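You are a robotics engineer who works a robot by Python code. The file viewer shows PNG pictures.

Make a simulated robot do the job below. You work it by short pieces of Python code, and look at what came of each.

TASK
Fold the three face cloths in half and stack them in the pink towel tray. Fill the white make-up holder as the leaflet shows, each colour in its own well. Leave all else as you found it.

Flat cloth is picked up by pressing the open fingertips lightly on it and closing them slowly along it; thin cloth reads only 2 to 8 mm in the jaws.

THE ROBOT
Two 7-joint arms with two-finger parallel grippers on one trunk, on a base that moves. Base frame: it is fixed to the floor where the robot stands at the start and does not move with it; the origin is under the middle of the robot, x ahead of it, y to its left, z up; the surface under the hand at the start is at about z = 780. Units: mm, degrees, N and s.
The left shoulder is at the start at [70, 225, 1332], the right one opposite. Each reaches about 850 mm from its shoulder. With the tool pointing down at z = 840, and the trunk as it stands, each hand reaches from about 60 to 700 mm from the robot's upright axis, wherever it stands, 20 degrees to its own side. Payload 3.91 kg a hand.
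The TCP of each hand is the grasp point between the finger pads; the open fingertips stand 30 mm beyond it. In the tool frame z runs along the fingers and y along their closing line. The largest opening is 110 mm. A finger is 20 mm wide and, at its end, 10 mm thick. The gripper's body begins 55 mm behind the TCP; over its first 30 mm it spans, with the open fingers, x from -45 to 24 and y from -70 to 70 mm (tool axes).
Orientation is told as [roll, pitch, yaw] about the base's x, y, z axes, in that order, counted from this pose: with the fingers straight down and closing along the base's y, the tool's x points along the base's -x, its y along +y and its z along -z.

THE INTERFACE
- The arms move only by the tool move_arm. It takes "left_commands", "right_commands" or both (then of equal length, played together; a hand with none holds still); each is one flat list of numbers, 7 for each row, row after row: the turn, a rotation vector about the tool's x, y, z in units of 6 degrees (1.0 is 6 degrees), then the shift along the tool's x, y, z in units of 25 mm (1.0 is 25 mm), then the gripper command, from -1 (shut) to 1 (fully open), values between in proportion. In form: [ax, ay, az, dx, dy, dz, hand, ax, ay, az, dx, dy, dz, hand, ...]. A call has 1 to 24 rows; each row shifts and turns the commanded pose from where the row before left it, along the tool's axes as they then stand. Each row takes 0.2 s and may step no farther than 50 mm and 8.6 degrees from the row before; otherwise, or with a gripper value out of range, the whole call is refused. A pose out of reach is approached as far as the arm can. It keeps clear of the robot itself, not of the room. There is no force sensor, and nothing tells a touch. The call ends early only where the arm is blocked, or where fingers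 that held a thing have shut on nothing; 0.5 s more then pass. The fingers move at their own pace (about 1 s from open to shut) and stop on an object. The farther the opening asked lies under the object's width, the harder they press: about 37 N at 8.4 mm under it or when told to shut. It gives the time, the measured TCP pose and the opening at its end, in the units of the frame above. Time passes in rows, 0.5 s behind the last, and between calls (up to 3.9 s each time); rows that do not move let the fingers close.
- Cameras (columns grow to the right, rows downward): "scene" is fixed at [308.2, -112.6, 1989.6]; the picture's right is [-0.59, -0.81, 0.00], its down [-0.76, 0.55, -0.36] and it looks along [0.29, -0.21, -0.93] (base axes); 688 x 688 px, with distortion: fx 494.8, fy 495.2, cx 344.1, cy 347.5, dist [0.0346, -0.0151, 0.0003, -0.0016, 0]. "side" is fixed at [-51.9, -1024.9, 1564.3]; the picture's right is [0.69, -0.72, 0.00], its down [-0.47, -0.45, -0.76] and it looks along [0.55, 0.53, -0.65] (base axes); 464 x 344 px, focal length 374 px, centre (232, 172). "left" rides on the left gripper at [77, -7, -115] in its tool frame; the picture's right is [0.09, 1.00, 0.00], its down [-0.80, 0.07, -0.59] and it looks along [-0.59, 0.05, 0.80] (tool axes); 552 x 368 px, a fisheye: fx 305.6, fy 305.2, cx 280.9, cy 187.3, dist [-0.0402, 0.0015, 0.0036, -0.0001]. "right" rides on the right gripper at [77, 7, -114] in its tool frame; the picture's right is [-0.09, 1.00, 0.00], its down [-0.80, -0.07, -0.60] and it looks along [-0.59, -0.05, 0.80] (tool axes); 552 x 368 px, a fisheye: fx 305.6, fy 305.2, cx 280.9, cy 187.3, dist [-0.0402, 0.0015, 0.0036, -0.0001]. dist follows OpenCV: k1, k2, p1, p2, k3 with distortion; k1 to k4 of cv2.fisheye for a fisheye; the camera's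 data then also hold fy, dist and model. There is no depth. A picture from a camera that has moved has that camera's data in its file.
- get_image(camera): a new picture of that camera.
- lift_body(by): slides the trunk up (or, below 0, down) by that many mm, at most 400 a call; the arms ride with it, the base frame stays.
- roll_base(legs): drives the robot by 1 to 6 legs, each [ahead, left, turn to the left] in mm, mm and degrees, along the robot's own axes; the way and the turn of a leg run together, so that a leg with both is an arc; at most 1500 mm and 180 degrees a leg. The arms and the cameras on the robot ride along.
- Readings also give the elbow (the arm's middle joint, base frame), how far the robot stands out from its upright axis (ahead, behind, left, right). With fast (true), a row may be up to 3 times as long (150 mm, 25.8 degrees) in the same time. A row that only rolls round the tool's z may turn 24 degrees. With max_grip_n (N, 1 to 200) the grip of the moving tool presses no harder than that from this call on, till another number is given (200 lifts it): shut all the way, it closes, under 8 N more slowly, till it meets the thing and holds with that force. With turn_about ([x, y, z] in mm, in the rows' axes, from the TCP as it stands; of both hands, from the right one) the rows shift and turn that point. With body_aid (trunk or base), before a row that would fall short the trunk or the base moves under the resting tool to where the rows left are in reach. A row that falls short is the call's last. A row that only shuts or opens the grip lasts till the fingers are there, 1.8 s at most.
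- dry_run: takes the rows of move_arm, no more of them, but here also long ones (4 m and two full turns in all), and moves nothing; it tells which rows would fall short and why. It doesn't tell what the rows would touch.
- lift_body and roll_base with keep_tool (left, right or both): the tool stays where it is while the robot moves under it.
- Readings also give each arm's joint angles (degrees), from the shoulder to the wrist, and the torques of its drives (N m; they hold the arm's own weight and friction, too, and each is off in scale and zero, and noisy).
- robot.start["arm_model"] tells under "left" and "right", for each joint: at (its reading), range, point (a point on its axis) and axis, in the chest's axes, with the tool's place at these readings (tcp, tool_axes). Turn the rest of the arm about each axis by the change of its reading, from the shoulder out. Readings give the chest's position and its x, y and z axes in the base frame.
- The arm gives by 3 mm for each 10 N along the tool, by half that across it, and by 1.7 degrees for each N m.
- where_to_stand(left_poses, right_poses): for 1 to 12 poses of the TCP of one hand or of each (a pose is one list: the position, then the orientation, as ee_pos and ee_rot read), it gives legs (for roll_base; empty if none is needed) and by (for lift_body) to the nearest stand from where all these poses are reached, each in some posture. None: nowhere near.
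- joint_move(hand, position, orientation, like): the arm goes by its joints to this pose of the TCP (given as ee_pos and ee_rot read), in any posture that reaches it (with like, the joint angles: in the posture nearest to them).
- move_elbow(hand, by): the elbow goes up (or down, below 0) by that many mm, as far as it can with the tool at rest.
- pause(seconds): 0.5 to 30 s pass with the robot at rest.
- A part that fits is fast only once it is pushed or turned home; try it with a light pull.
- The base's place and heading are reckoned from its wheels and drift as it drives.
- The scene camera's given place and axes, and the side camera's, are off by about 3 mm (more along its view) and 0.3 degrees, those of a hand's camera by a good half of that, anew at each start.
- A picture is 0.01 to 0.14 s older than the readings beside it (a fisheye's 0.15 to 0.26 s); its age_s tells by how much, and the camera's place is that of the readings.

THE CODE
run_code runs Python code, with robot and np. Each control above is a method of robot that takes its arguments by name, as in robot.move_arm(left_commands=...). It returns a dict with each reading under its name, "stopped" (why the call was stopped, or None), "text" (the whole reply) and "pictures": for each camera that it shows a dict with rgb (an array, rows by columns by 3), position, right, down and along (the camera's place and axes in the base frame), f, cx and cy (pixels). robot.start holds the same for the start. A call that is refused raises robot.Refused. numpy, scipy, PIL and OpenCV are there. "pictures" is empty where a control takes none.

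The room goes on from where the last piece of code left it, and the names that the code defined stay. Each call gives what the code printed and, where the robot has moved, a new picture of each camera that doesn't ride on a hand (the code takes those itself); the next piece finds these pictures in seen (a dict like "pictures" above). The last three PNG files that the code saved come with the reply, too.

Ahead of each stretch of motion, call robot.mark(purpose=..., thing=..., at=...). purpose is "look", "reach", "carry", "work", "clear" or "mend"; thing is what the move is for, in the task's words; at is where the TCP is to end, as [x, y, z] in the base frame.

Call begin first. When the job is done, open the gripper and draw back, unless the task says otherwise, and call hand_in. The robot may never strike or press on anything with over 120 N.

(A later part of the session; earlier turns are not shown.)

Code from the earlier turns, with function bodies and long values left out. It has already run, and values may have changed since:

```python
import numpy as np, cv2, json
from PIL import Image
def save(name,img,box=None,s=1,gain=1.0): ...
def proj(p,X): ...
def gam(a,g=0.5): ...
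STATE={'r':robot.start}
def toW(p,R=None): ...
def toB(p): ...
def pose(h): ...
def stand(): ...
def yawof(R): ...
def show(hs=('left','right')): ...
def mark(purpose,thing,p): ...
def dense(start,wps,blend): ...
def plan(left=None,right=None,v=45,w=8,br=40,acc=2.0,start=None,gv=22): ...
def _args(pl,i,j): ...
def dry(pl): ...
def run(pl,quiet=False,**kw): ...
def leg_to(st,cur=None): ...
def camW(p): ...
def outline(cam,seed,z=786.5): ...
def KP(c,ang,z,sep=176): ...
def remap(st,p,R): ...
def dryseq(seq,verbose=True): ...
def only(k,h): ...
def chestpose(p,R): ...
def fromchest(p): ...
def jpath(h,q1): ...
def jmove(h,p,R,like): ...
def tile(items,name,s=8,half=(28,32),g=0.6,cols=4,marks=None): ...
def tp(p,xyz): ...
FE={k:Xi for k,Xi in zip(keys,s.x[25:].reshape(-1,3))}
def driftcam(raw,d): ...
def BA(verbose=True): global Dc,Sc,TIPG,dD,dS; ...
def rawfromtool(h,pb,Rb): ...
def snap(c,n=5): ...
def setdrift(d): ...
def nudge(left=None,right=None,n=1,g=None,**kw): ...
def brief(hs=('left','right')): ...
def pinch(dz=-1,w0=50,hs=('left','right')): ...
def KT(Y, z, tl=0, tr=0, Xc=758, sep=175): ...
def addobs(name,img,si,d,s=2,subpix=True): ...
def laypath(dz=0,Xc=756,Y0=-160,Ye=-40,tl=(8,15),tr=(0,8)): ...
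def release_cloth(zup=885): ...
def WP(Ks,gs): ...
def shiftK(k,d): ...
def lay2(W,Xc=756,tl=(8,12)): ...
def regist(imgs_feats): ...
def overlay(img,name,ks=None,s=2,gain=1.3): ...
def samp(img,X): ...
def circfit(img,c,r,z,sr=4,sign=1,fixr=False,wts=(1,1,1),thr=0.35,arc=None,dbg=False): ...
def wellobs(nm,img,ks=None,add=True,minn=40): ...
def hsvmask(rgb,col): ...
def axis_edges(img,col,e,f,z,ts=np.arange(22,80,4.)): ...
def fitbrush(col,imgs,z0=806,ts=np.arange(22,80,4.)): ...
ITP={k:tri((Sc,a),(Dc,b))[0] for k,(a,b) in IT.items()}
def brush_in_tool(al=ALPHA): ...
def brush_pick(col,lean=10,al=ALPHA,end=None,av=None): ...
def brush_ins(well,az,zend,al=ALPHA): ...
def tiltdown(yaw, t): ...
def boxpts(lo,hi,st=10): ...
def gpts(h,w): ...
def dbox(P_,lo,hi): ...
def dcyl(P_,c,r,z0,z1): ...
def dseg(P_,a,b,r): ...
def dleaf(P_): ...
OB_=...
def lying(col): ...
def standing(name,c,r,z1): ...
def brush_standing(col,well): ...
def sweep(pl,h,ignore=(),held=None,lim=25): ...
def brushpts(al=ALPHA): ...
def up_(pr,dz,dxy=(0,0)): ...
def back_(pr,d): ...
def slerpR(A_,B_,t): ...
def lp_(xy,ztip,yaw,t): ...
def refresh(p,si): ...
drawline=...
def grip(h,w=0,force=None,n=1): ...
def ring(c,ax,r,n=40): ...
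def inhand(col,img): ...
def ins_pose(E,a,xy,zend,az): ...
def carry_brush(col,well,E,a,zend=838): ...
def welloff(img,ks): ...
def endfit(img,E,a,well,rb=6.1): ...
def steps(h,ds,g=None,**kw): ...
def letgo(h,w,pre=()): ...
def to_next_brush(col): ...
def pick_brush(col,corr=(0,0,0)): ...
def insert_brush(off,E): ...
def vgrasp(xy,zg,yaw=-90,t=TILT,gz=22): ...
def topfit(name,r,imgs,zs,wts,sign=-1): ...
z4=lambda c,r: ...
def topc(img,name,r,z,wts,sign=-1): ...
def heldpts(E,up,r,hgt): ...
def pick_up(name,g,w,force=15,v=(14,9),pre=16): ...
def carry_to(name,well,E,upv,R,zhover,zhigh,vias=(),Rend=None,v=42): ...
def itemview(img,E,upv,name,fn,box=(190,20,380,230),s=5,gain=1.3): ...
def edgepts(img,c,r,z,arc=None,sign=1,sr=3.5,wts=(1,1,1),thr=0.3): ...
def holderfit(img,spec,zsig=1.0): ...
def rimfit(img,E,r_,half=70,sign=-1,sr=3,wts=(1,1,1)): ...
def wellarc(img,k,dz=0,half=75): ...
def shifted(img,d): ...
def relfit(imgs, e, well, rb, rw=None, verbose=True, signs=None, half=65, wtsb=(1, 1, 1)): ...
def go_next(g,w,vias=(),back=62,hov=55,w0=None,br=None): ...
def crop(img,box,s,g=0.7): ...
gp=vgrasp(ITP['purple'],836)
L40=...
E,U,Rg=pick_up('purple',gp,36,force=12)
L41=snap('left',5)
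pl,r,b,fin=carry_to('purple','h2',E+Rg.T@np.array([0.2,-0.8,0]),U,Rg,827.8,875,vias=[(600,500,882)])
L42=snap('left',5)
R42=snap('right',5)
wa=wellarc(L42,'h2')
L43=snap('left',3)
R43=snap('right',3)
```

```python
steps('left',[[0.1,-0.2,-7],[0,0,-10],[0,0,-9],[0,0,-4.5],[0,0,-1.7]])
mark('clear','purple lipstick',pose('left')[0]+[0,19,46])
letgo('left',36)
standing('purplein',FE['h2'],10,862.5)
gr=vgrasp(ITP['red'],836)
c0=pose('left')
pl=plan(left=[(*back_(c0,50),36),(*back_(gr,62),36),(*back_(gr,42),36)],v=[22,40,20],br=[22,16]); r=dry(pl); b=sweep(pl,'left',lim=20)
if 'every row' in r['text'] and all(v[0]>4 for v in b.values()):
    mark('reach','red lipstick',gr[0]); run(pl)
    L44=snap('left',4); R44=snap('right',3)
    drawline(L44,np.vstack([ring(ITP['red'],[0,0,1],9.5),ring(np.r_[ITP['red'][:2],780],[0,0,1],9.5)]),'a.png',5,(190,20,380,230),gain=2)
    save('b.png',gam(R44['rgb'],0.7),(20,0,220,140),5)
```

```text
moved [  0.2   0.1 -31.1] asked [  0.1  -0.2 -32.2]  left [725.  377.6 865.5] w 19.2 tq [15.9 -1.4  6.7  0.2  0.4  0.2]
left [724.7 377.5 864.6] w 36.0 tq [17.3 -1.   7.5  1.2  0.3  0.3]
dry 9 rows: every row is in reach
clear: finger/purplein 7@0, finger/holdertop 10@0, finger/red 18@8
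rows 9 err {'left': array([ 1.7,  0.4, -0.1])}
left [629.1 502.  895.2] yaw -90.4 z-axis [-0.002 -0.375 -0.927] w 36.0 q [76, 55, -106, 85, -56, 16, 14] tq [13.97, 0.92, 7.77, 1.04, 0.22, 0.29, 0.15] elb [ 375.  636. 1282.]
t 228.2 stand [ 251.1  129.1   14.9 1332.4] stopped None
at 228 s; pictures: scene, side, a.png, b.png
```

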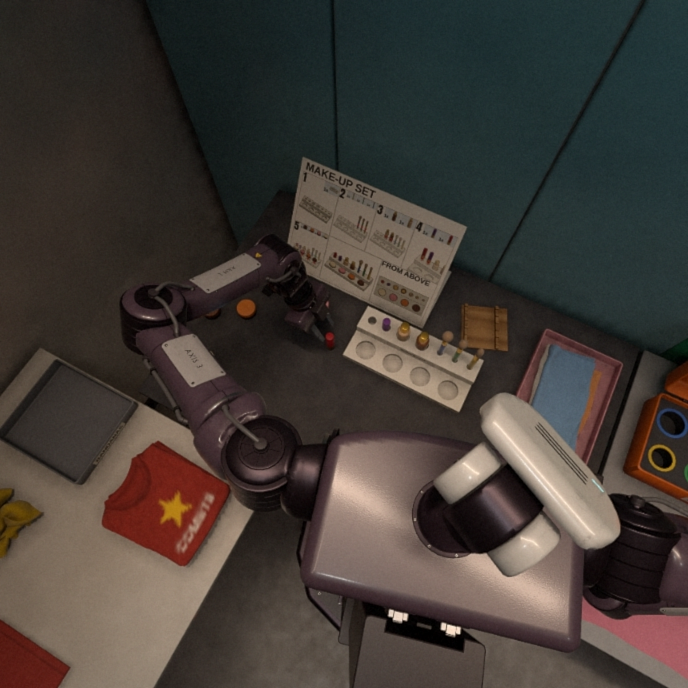

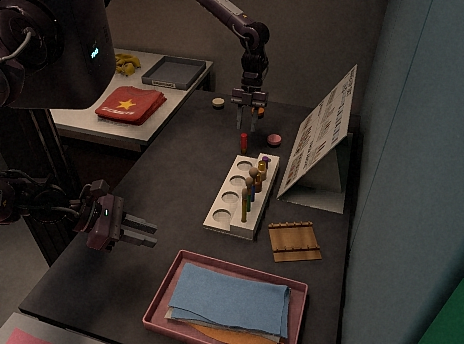

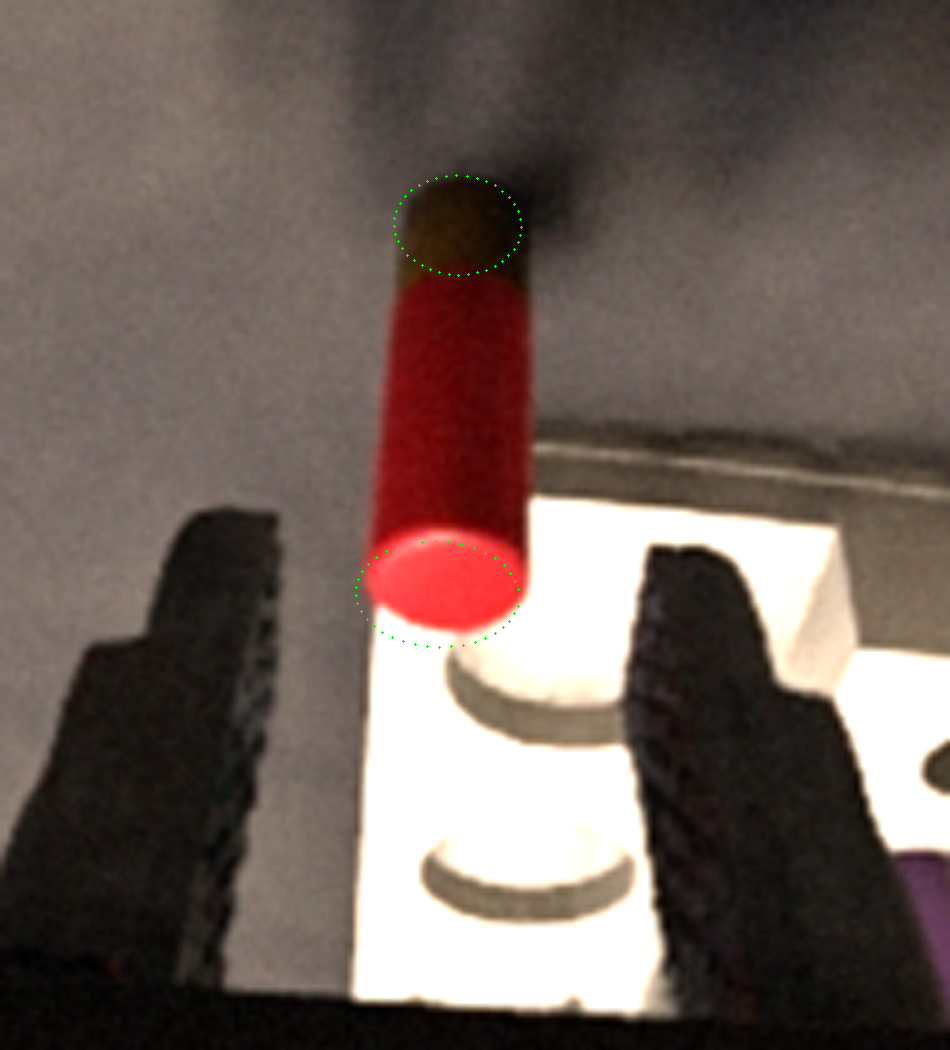

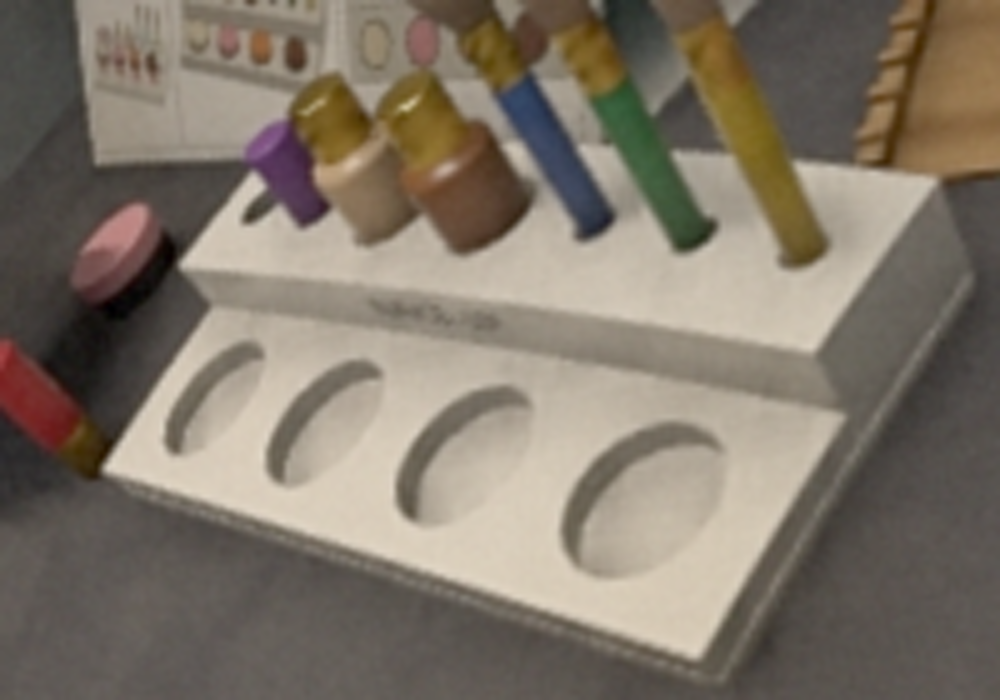

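```python
f=circfit(L44,ITP['red'][:2]+[0.9,2],9.4,854.6,sr=3,sign=1,wts=(-1,1,1),thr=0.2,fixr=True); print(f)
f2=circfit(L40,ITP['purple'][:2],9.4,854.6,sr=3,sign=-1,wts=(1,0,1),thr=0.2,fixr=True); print(f2)
ITP['red']=np.array([628.3,479.3,854.6])
gr=vgrasp(ITP['red'],836)
E,U,Rg=pick_up('red',gr,36,force=12)
L45=snap('left',5)
itemview(L45,E,U,'red','a.png',gain=2)
box=(245,40,320,210)
Image.fromarray(np.hstack([crop(L41,box,5,0.5),crop(L45,box,5,0.5)])).save('b.png')
```

```text
(array([628.47555235, 480.60330317]), 9.4, 45)
(array([369.84951975, 738.82297252]), 9.4, 68)
clear: finger/red 8@2
left [627.5 487.5 856.8] w 19.2 tq [14.1  0.2  7.5  1.   0.1  0.4]
E [20.9  0.9 74.4]
at 232 s; pictures: scene, side, a.png, b.png
```

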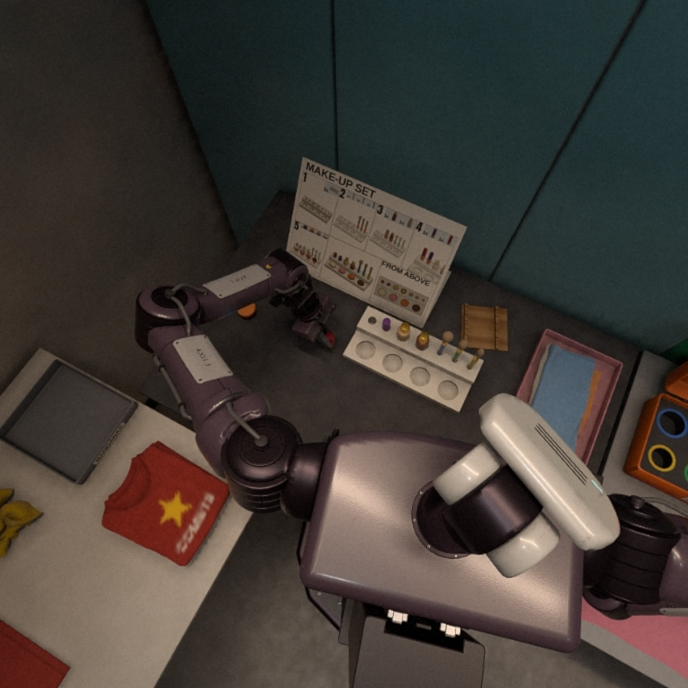

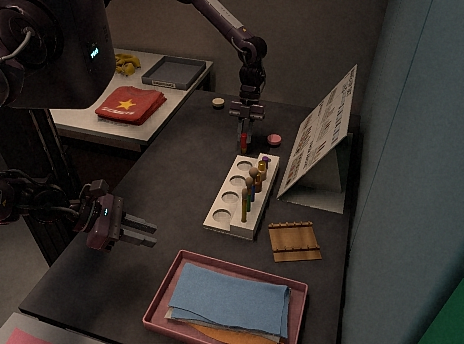

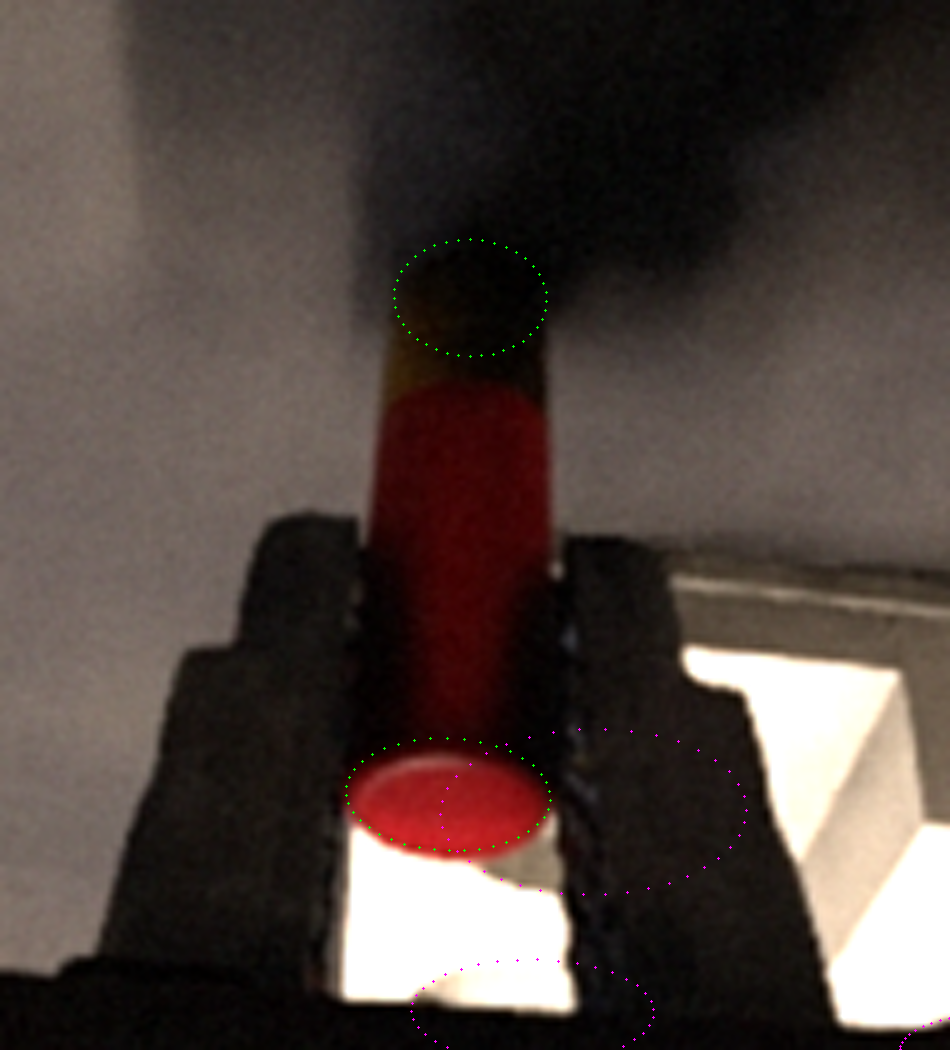

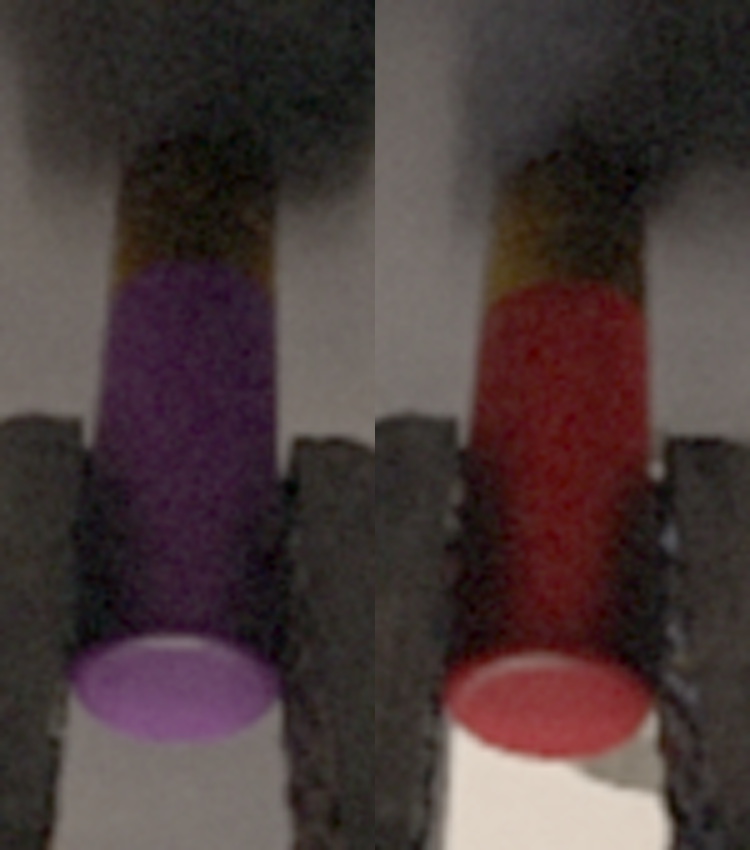

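```python
E=E+Rg.T@np.array([0,-1.5,0])
pl,r,b,fin=carry_to('red','h1',E+Rg.T@np.array([0.3,-1.5,0]),U,Rg,827.6,845,vias=[])
print(fin[0])
if 'every row' in r['text'] and all(v[0]>4 for k,v in b.items() if k[0]!='held') :
    mark('carry','red lipstick',fin[0]-[0,0,40]); run(pl); del OB_['red']
    L46=snap('left',5); R46=snap('right',5)
    save('a.png',gam(L46['rgb'],0.7),(255,45,315,100),16)
    save('b.png',gam(R46['rgb'],0.7),(50,0,130,70),12)
    wa=wellarc(L46,'h1')
    for rr in (9.6,10): rf=rimfit(L46,E,rr,sr=2.0); print(rr,(wa-rf).round(2))
    holderfit(L46,{'p1':None,'p2':None})
```

```text
dry 9 rows: every row is in reach
clear: held/table 1@0, held/holdertop 3@8
[726.04627561 419.46218133 904.3985775 ]
rows 9 err {'left': array([-0.1, -0.5,  0. ])}
left [725.9 419.  904.4] yaw -89.7 z-axis [-0.003 -0.371 -0.928] w 19.2 q [77, 34, -104, 70, -58, 18, 22] tq [17.18, -0.84, 7.77, 0.35, 0.34, 0.29, 0.1] elb [ 465.  575. 1272.]
t 234.1 stand [ 251.1  129.1   14.9 1333.9] stopped None
well h1 [726.25 408.27 824.85] seen (array([725.99158093, 410.59066433]), 10.95, 60)
model bottom [725.58 409.29 827.6 ] seen (array([725.52051016, 409.04816118]), 9.6, 60)
9.6 [ 0.47  1.54 -2.76]
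model bottom [725.58 409.29 827.6 ] seen (array([725.58809902, 408.59679645]), 10, 60)
10 [ 0.4   1.99 -2.76]
holder shift [-0.36  0.08 -2.41] {'p1': (55, 55), 'p2': (55, 41)}
at 234 s; pictures: scene, side, a.png, b.png
```

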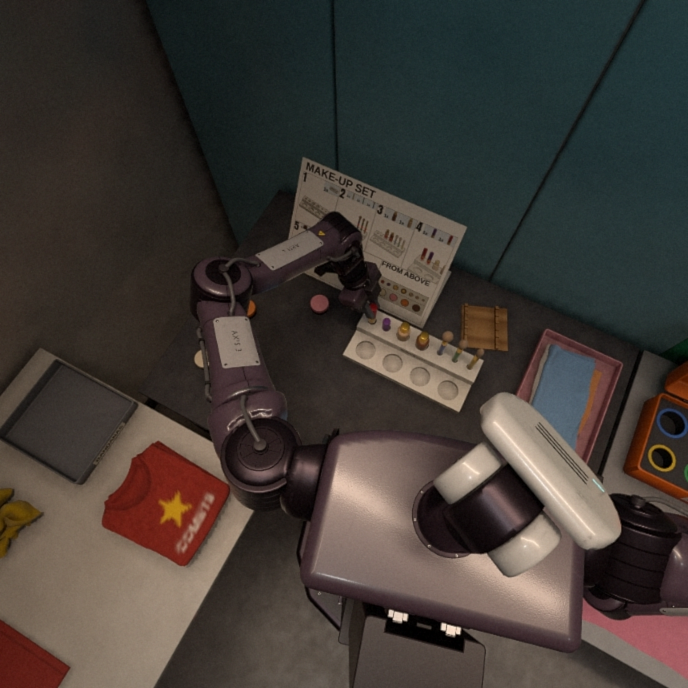

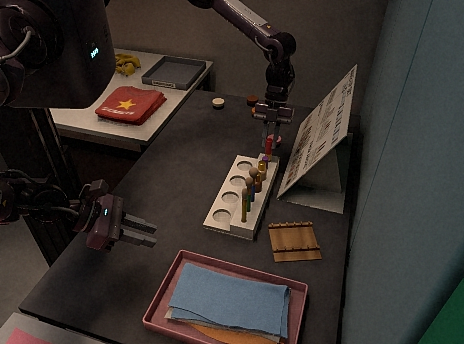

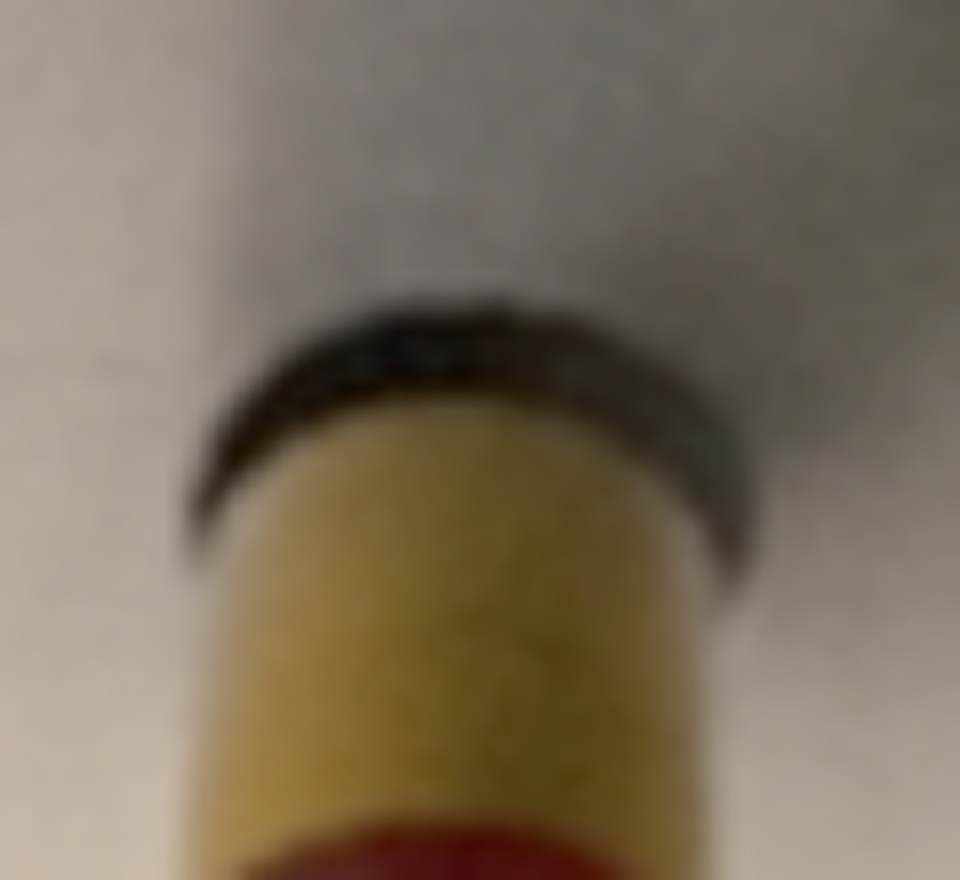

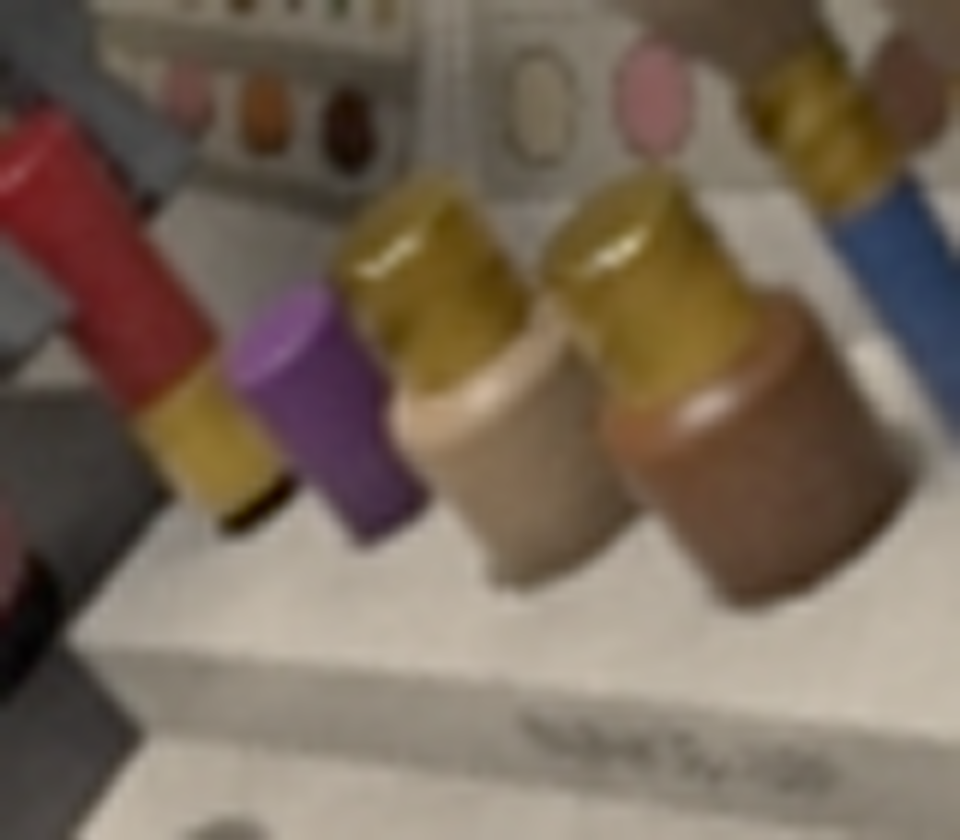

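```python
p0=pose('left')[0]
steps('left',[[0.4,1.0,-0.4],[0,0,-3],[0,0,-4.5]])
L47=snap('left',3); R47=snap('right',3)
save('a.png',gam(L47['rgb'],0.7),(255,45,315,100),16)
save('b.png',gam(R47['rgb'],0.7),(50,0,130,70),12)
```

```text
moved [ 1.1  0.1 -2.7] asked [ 0.4  1.  -7.9]  left [727.  419.1 901.7] w 19.5 tq [13.1 -1.   4.6 -0.9  0.2 -0.6]
at 235 s; pictures: scene, side, a.png, b.png
```

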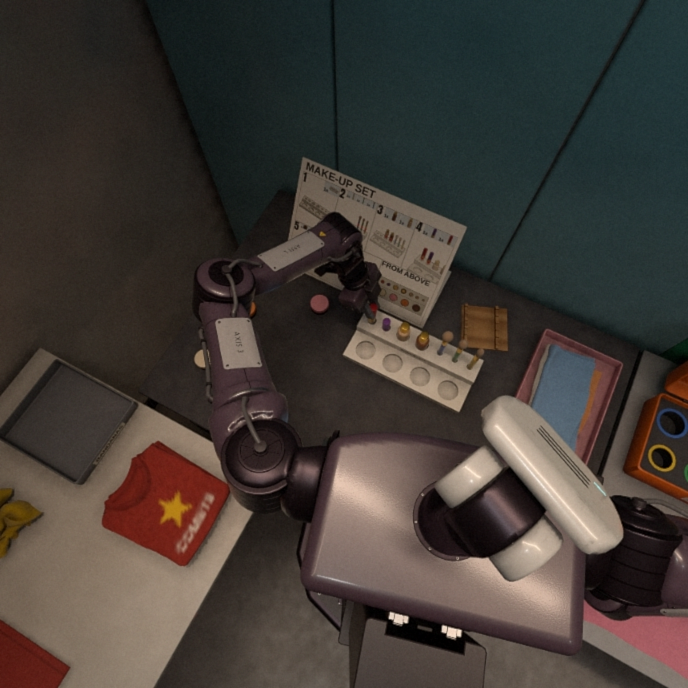

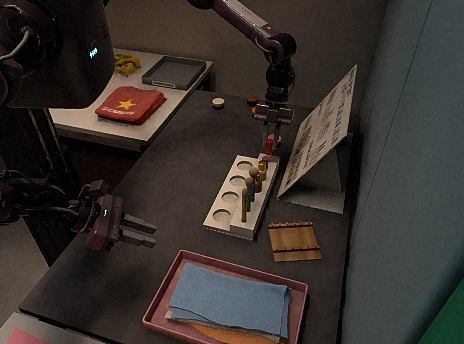

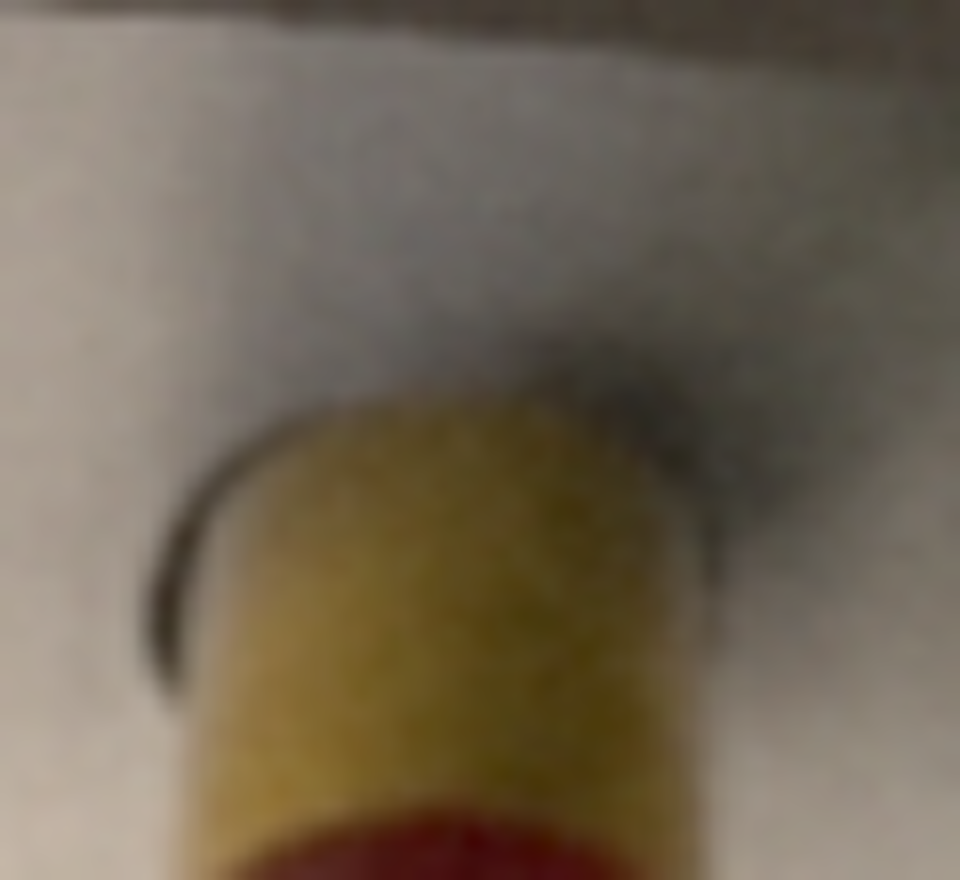

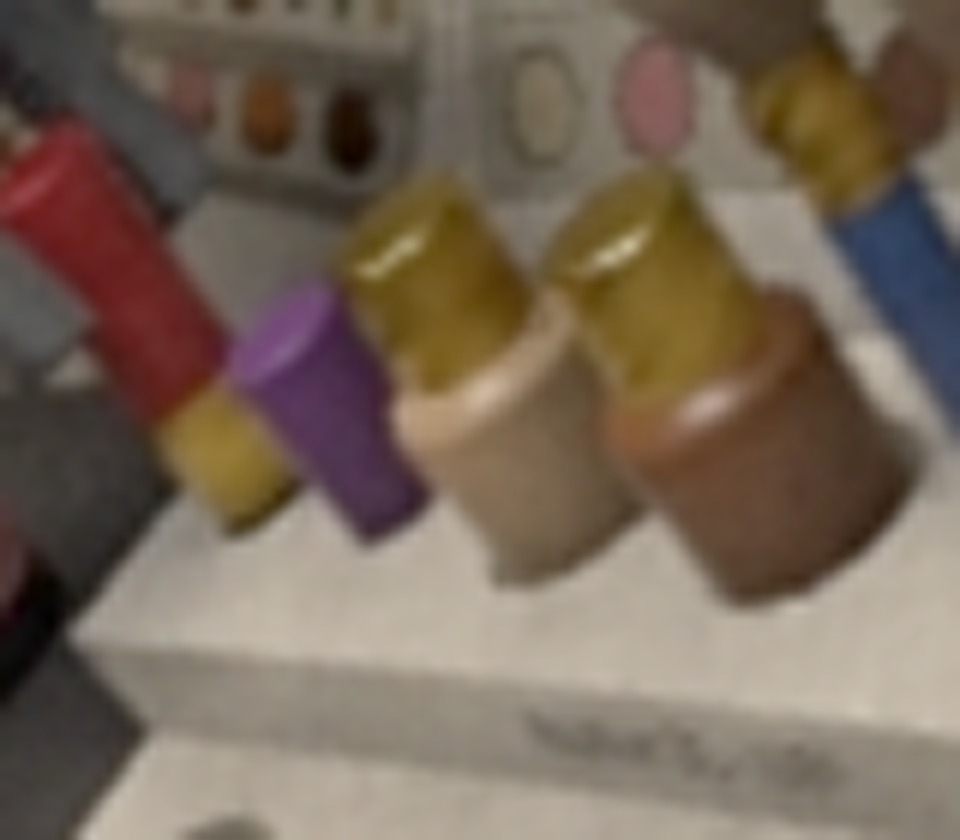

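```python
mark('mend','red lipstick',[725.6,419,902.5])
steps('left',[[0,0,5.6],[-0.6,-1.0,0.6]])
L48=snap('left',4); R48=snap('right',3)
save('a.png',gam(L48['rgb'],0.7),(255,45,315,100),16)
save('b.png',gam(R48['rgb'],0.7),(50,0,130,70),12)
wa=wellarc(L48,'h1'); rf=rimfit(L48,E,9.6,sr=1.5)
```

```text
moved [-1.9 -0.2  1.5] asked [-0.6 -1.   6.2]  left [725.1 418.9 903.2] w 19.2 tq [17.  -0.7  7.9  0.3  0.4  0.3]
well h1 [726.25 408.27 824.85] seen (array([725.21878335, 412.03700481]), 10.95, 38)
model bottom [725.38 409.37 826.38] seen (array([725.27206989, 410.12210683]), 9.6, 28)
at 236 s; pictures: scene, side, a.png, b.png
```

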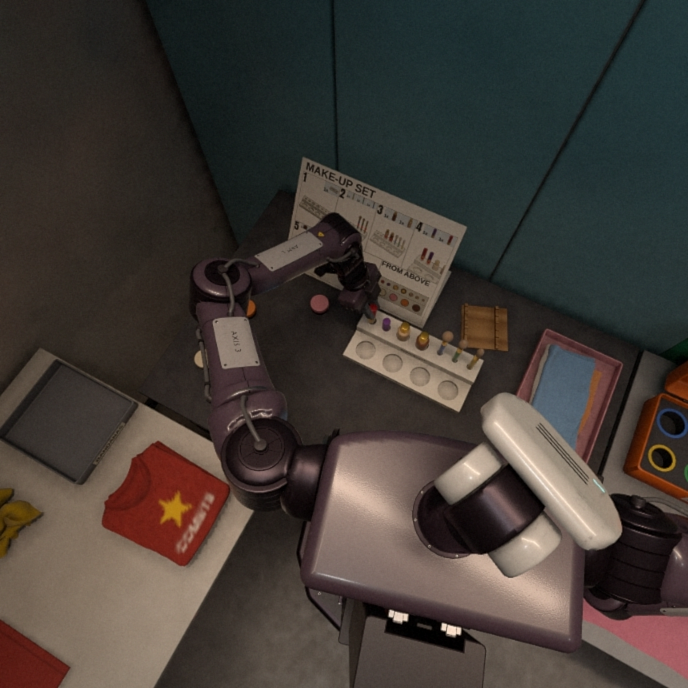

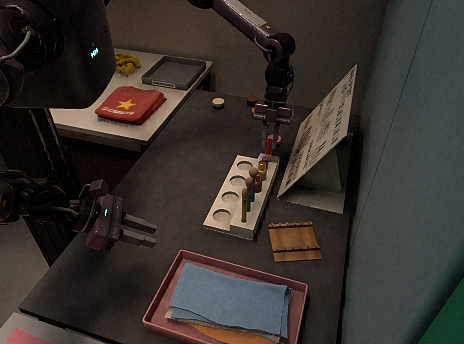

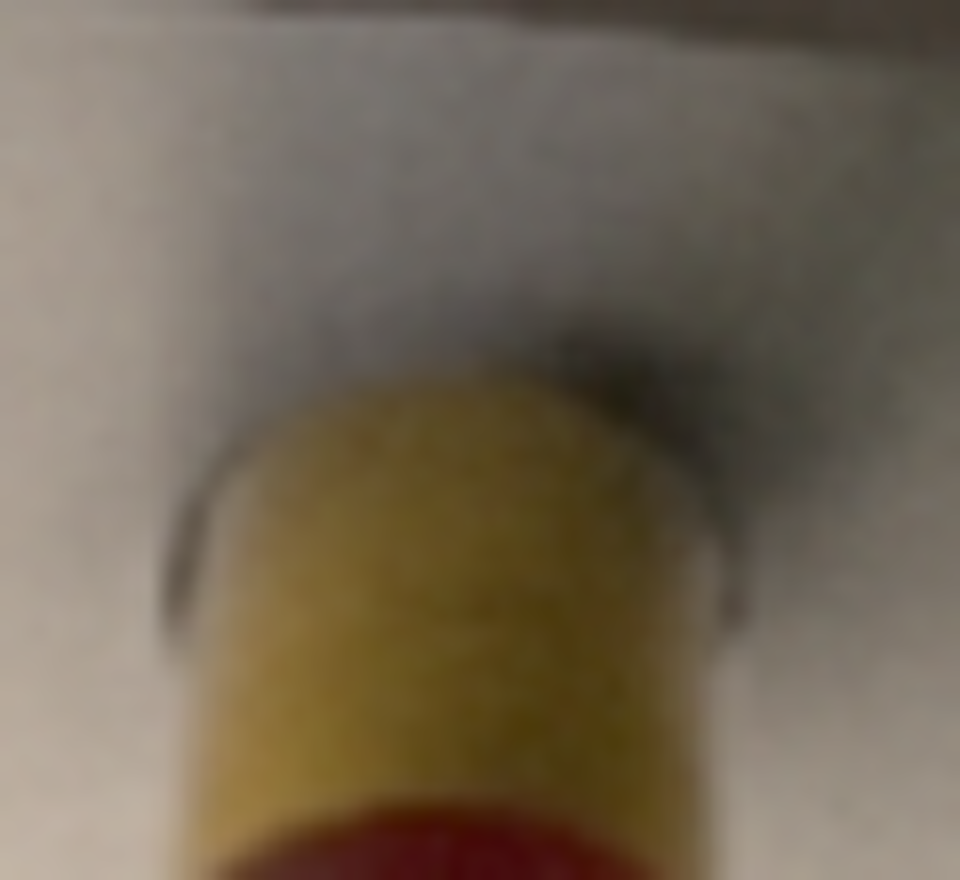

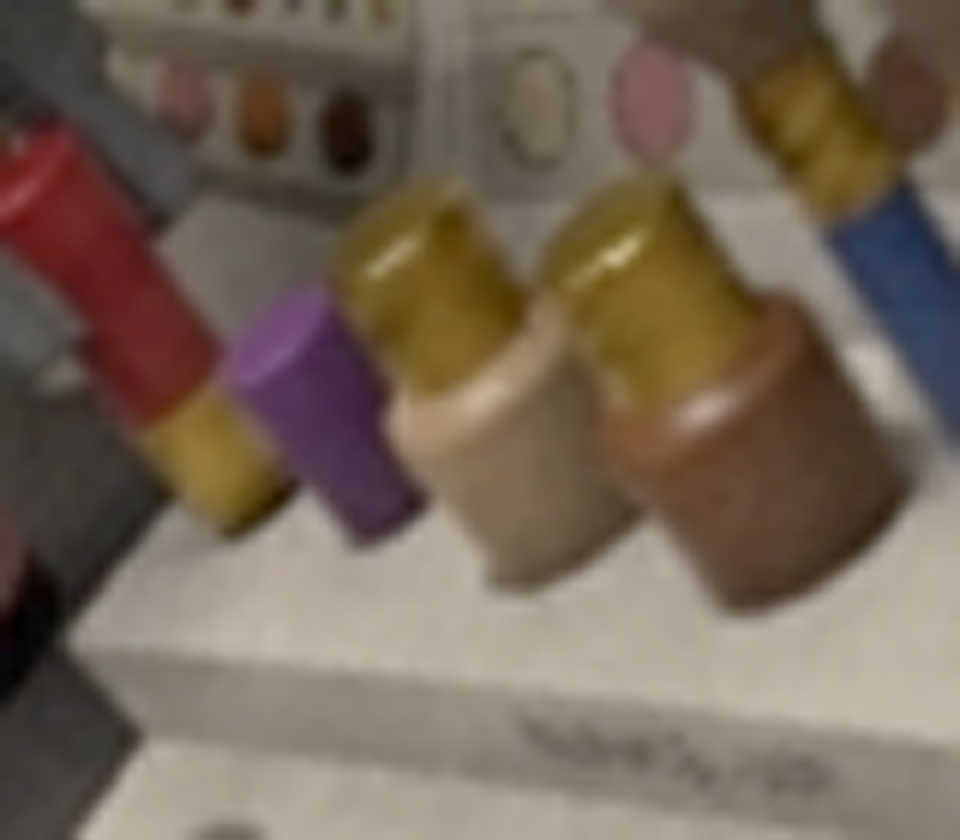

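```python
for nm,im in (('46',L46),('47',L47),('48',L48),('42',L42),('43',L43)):
    d=holderfit(im,{'p1':None,'p2':None,'p3':None},zsig=2)
    k='h1' if nm>='46' else 'h2'
    q=proj(im,ring(FE[k]+d,[0,0,1],10.95,200)); print(nm,'well top row',q[:,1].min().round(2),'cols',q[:,0].min().round(1),q[:,0].max().round(1))
def marks(im,k,d,box,s):
    a=crop(im,box,s); q=proj(im,ring(FE[k]+d,[0,0,1],10.95,60))
    for u,v in q: cv2.circle(a,(int((u-box[0]+.5)*s),int((v-box[1]+.5)*s)),1,(0,255,0),-1)
    return a
box=(255,35,315,105)
Image.fromarray(np.hstack([marks(im,'h1',holderfit(im,{'p1':None,'p2':None,'p3':None},zsig=2),box,10) for im in (L46,L48)])).save('a.png')
save('b.png',gam(L48['rgb'],0.8),(150,0,400,230),4)
```

```text
holder shift [-0.28  0.25 -2.2 ] {'p1': (55, 54), 'p2': (55, 43), 'p3': (29, 17)}
46 well top row 63.92 cols 266.9 301.1
holder shift [-0.94 -1.48 -0.31] {'p1': (49, 42), 'p2': (52, 46), 'p3': (32, 25)}
47 well top row 70.07 cols 263.4 298.0
holder shift [-1.25 -1.24 -0.11] {'p1': (55, 46), 'p2': (53, 48), 'p3': (32, 23)}
48 well top row 68.8 cols 265.2 299.7
holder shift [-2.11  1.33 -0.09] {'p1': (41, 40), 'p2': (54, 51), 'p3': (38, 29)}
42 well top row 59.91 cols 266.2 301.1
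holder shift [-0.81 -0.17 -2.84] {'p1': (45, 45), 'p2': (53, 48), 'p3': (33, 18)}
43 well top row 68.63 cols 266.5 301.8
holder shift [-0.28  0.25 -2.2 ] {'p1': (55, 54), 'p2': (55, 43), 'p3': (29, 17)}
holder shift [-1.25 -1.24 -0.11] {'p1': (55, 46), 'p2': (53, 48), 'p3': (32, 23)}
at 236 s; pictures: a.png, b.png
```

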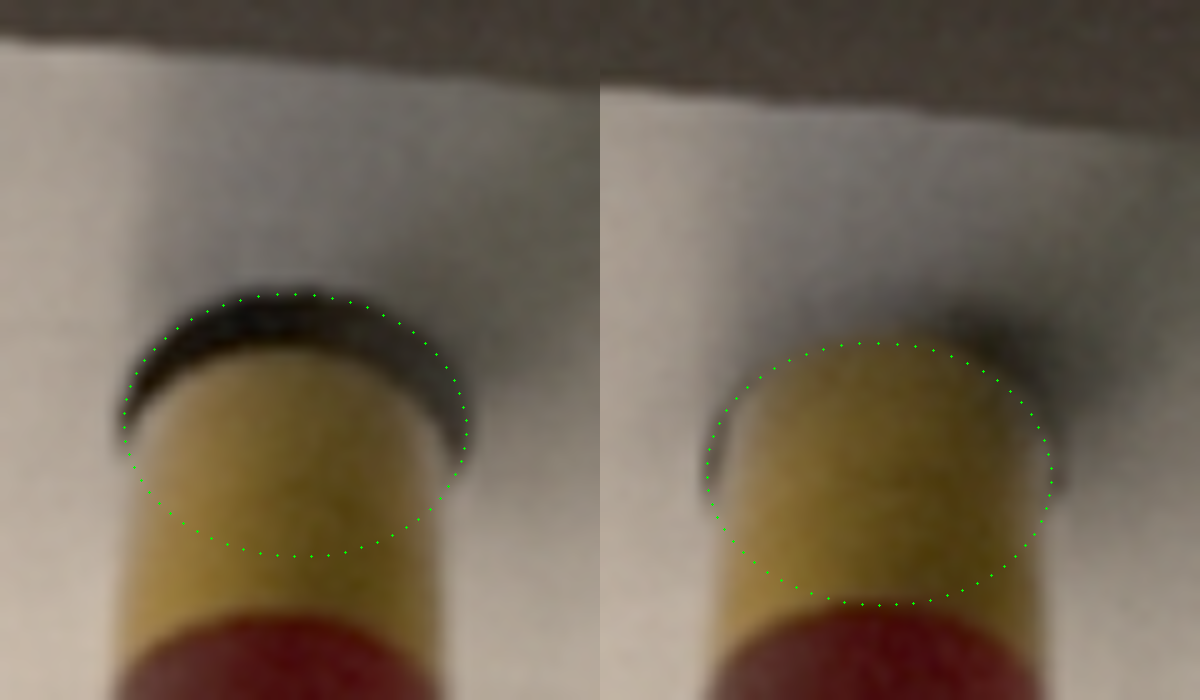

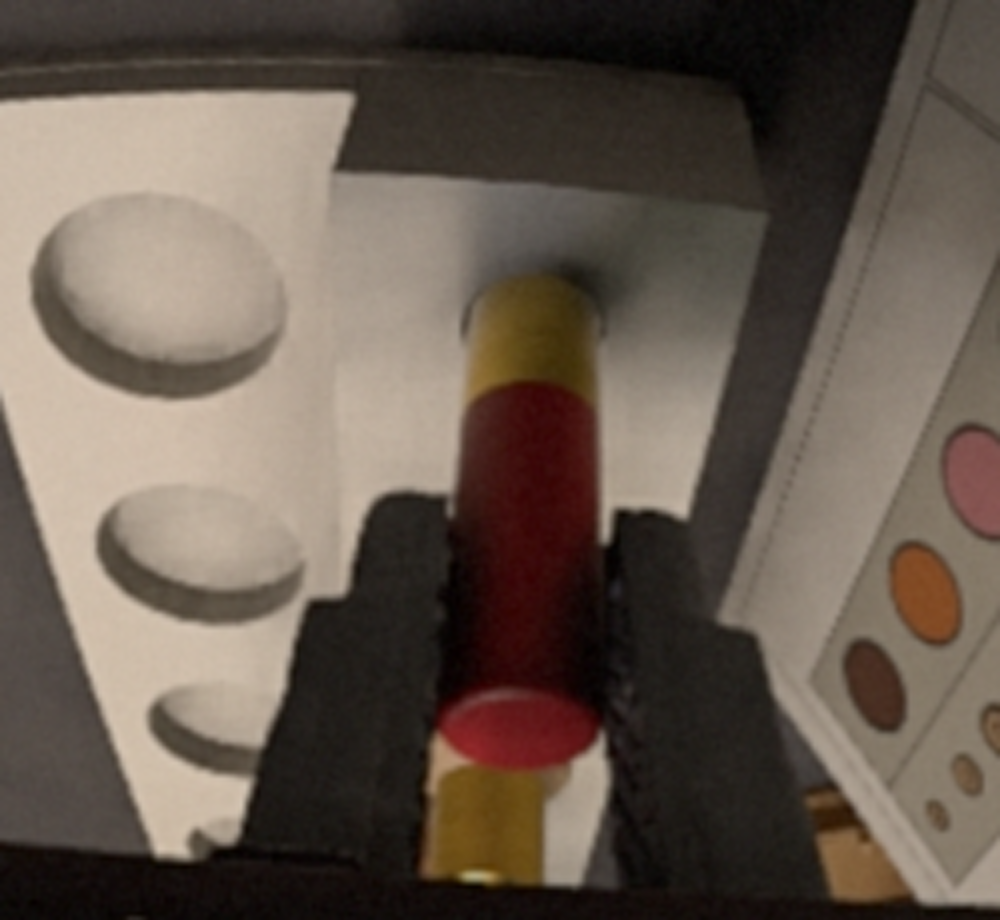

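```python
steps('left',[[0,-2.3,0]])
L49=snap('left',4)
d=holderfit(L49,{'p1':None,'p2':None,'p3':None},zsig=2); print('true tcp',(pose('left')[0]-d).round(1))
Image.fromarray(marks(L49,'h1',d,(255,45,315,100),16)).save('a.png')
```

```text
moved [ 0.4 -2.  -0.8] asked [ 0.  -2.3  0. ]  left [725.5 417.  902.4] w 19.2 tq [17.4 -1.3  7.9  0.2  0.2  0.4]
holder shift [-0.7  -1.47 -0.29] {'p1': (52, 43), 'p2': (48, 42), 'p3': (31, 26)}
true tcp [726.2 418.4 902.7]
at 237 s; pictures: scene, side, a.png
```

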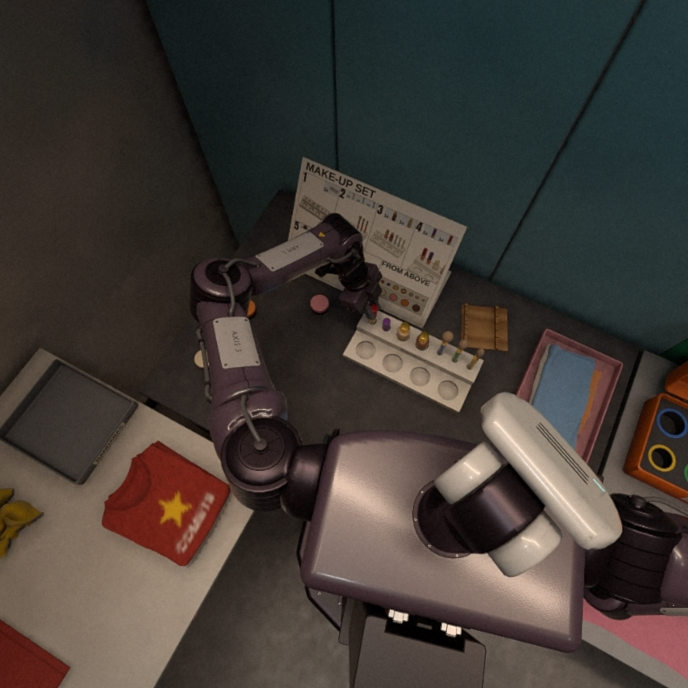

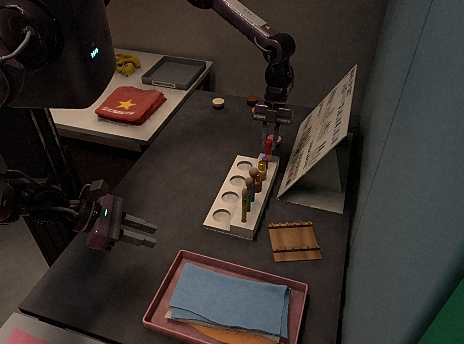

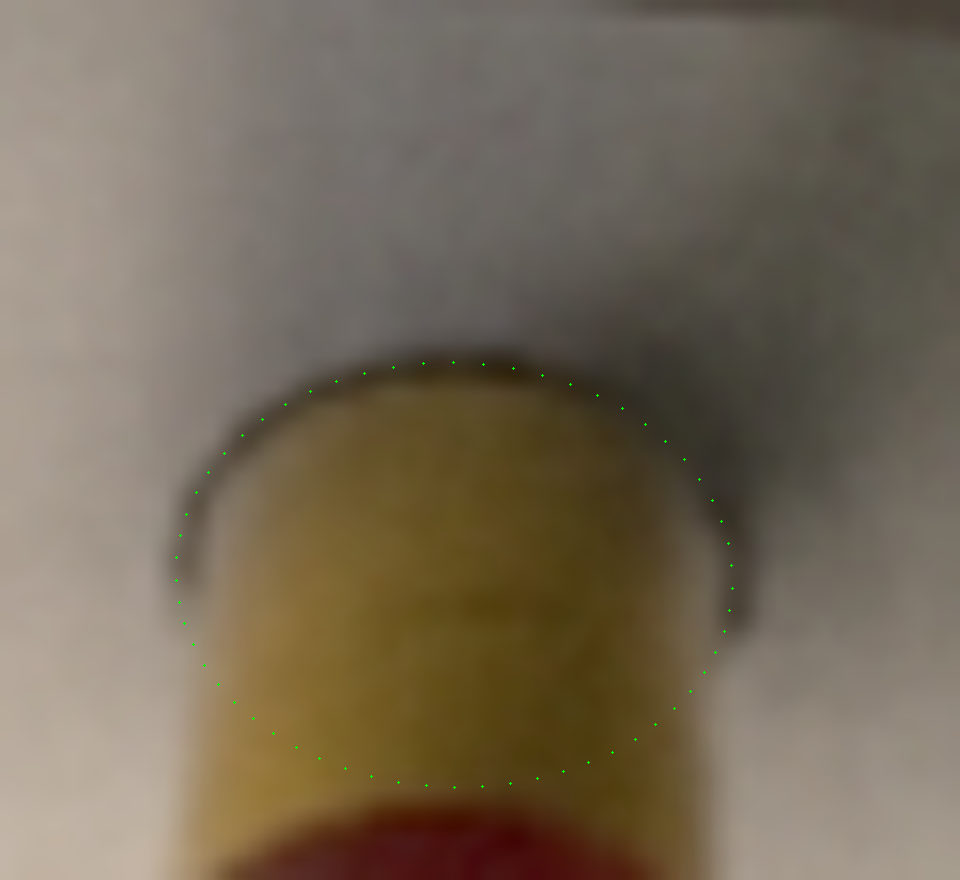

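```python
mark('carry','red lipstick',[725.5,417,865])
p0=pose('left')[0]
steps('left',[[0,-0.3,-2],[0,0,-4]])
if p0[2]-pose('left')[0][2]>4.6:
    steps('left',[[0,0.1,-7],[0,0.1,-10],[0,0,-9],[0,0,-4.2],[0,0,-1.5]])
L50=snap('left',3); R50=snap('right',3)
save('a.png',gam(L50['rgb'],0.8),(150,0,400,230),4)
save('b.png',gam(R50['rgb'],0.7),(40,0,130,70),11)
```

```text
moved [ 0.2  0.  -5.7] asked [ 0.  -0.3 -6. ]  left [725.7 417.  896.7] w 19.2 tq [17.  -0.8  7.6  0.5  0.3  0.2]
moved [ -0.4  -0.1 -31.5] asked [  0.    0.2 -31.7]  left [725.3 416.8 865.2] w 19.2 tq [17.  -1.   7.3  0.2  0.3  0.3]
at 239 s; pictures: scene, side, a.png, b.png
```

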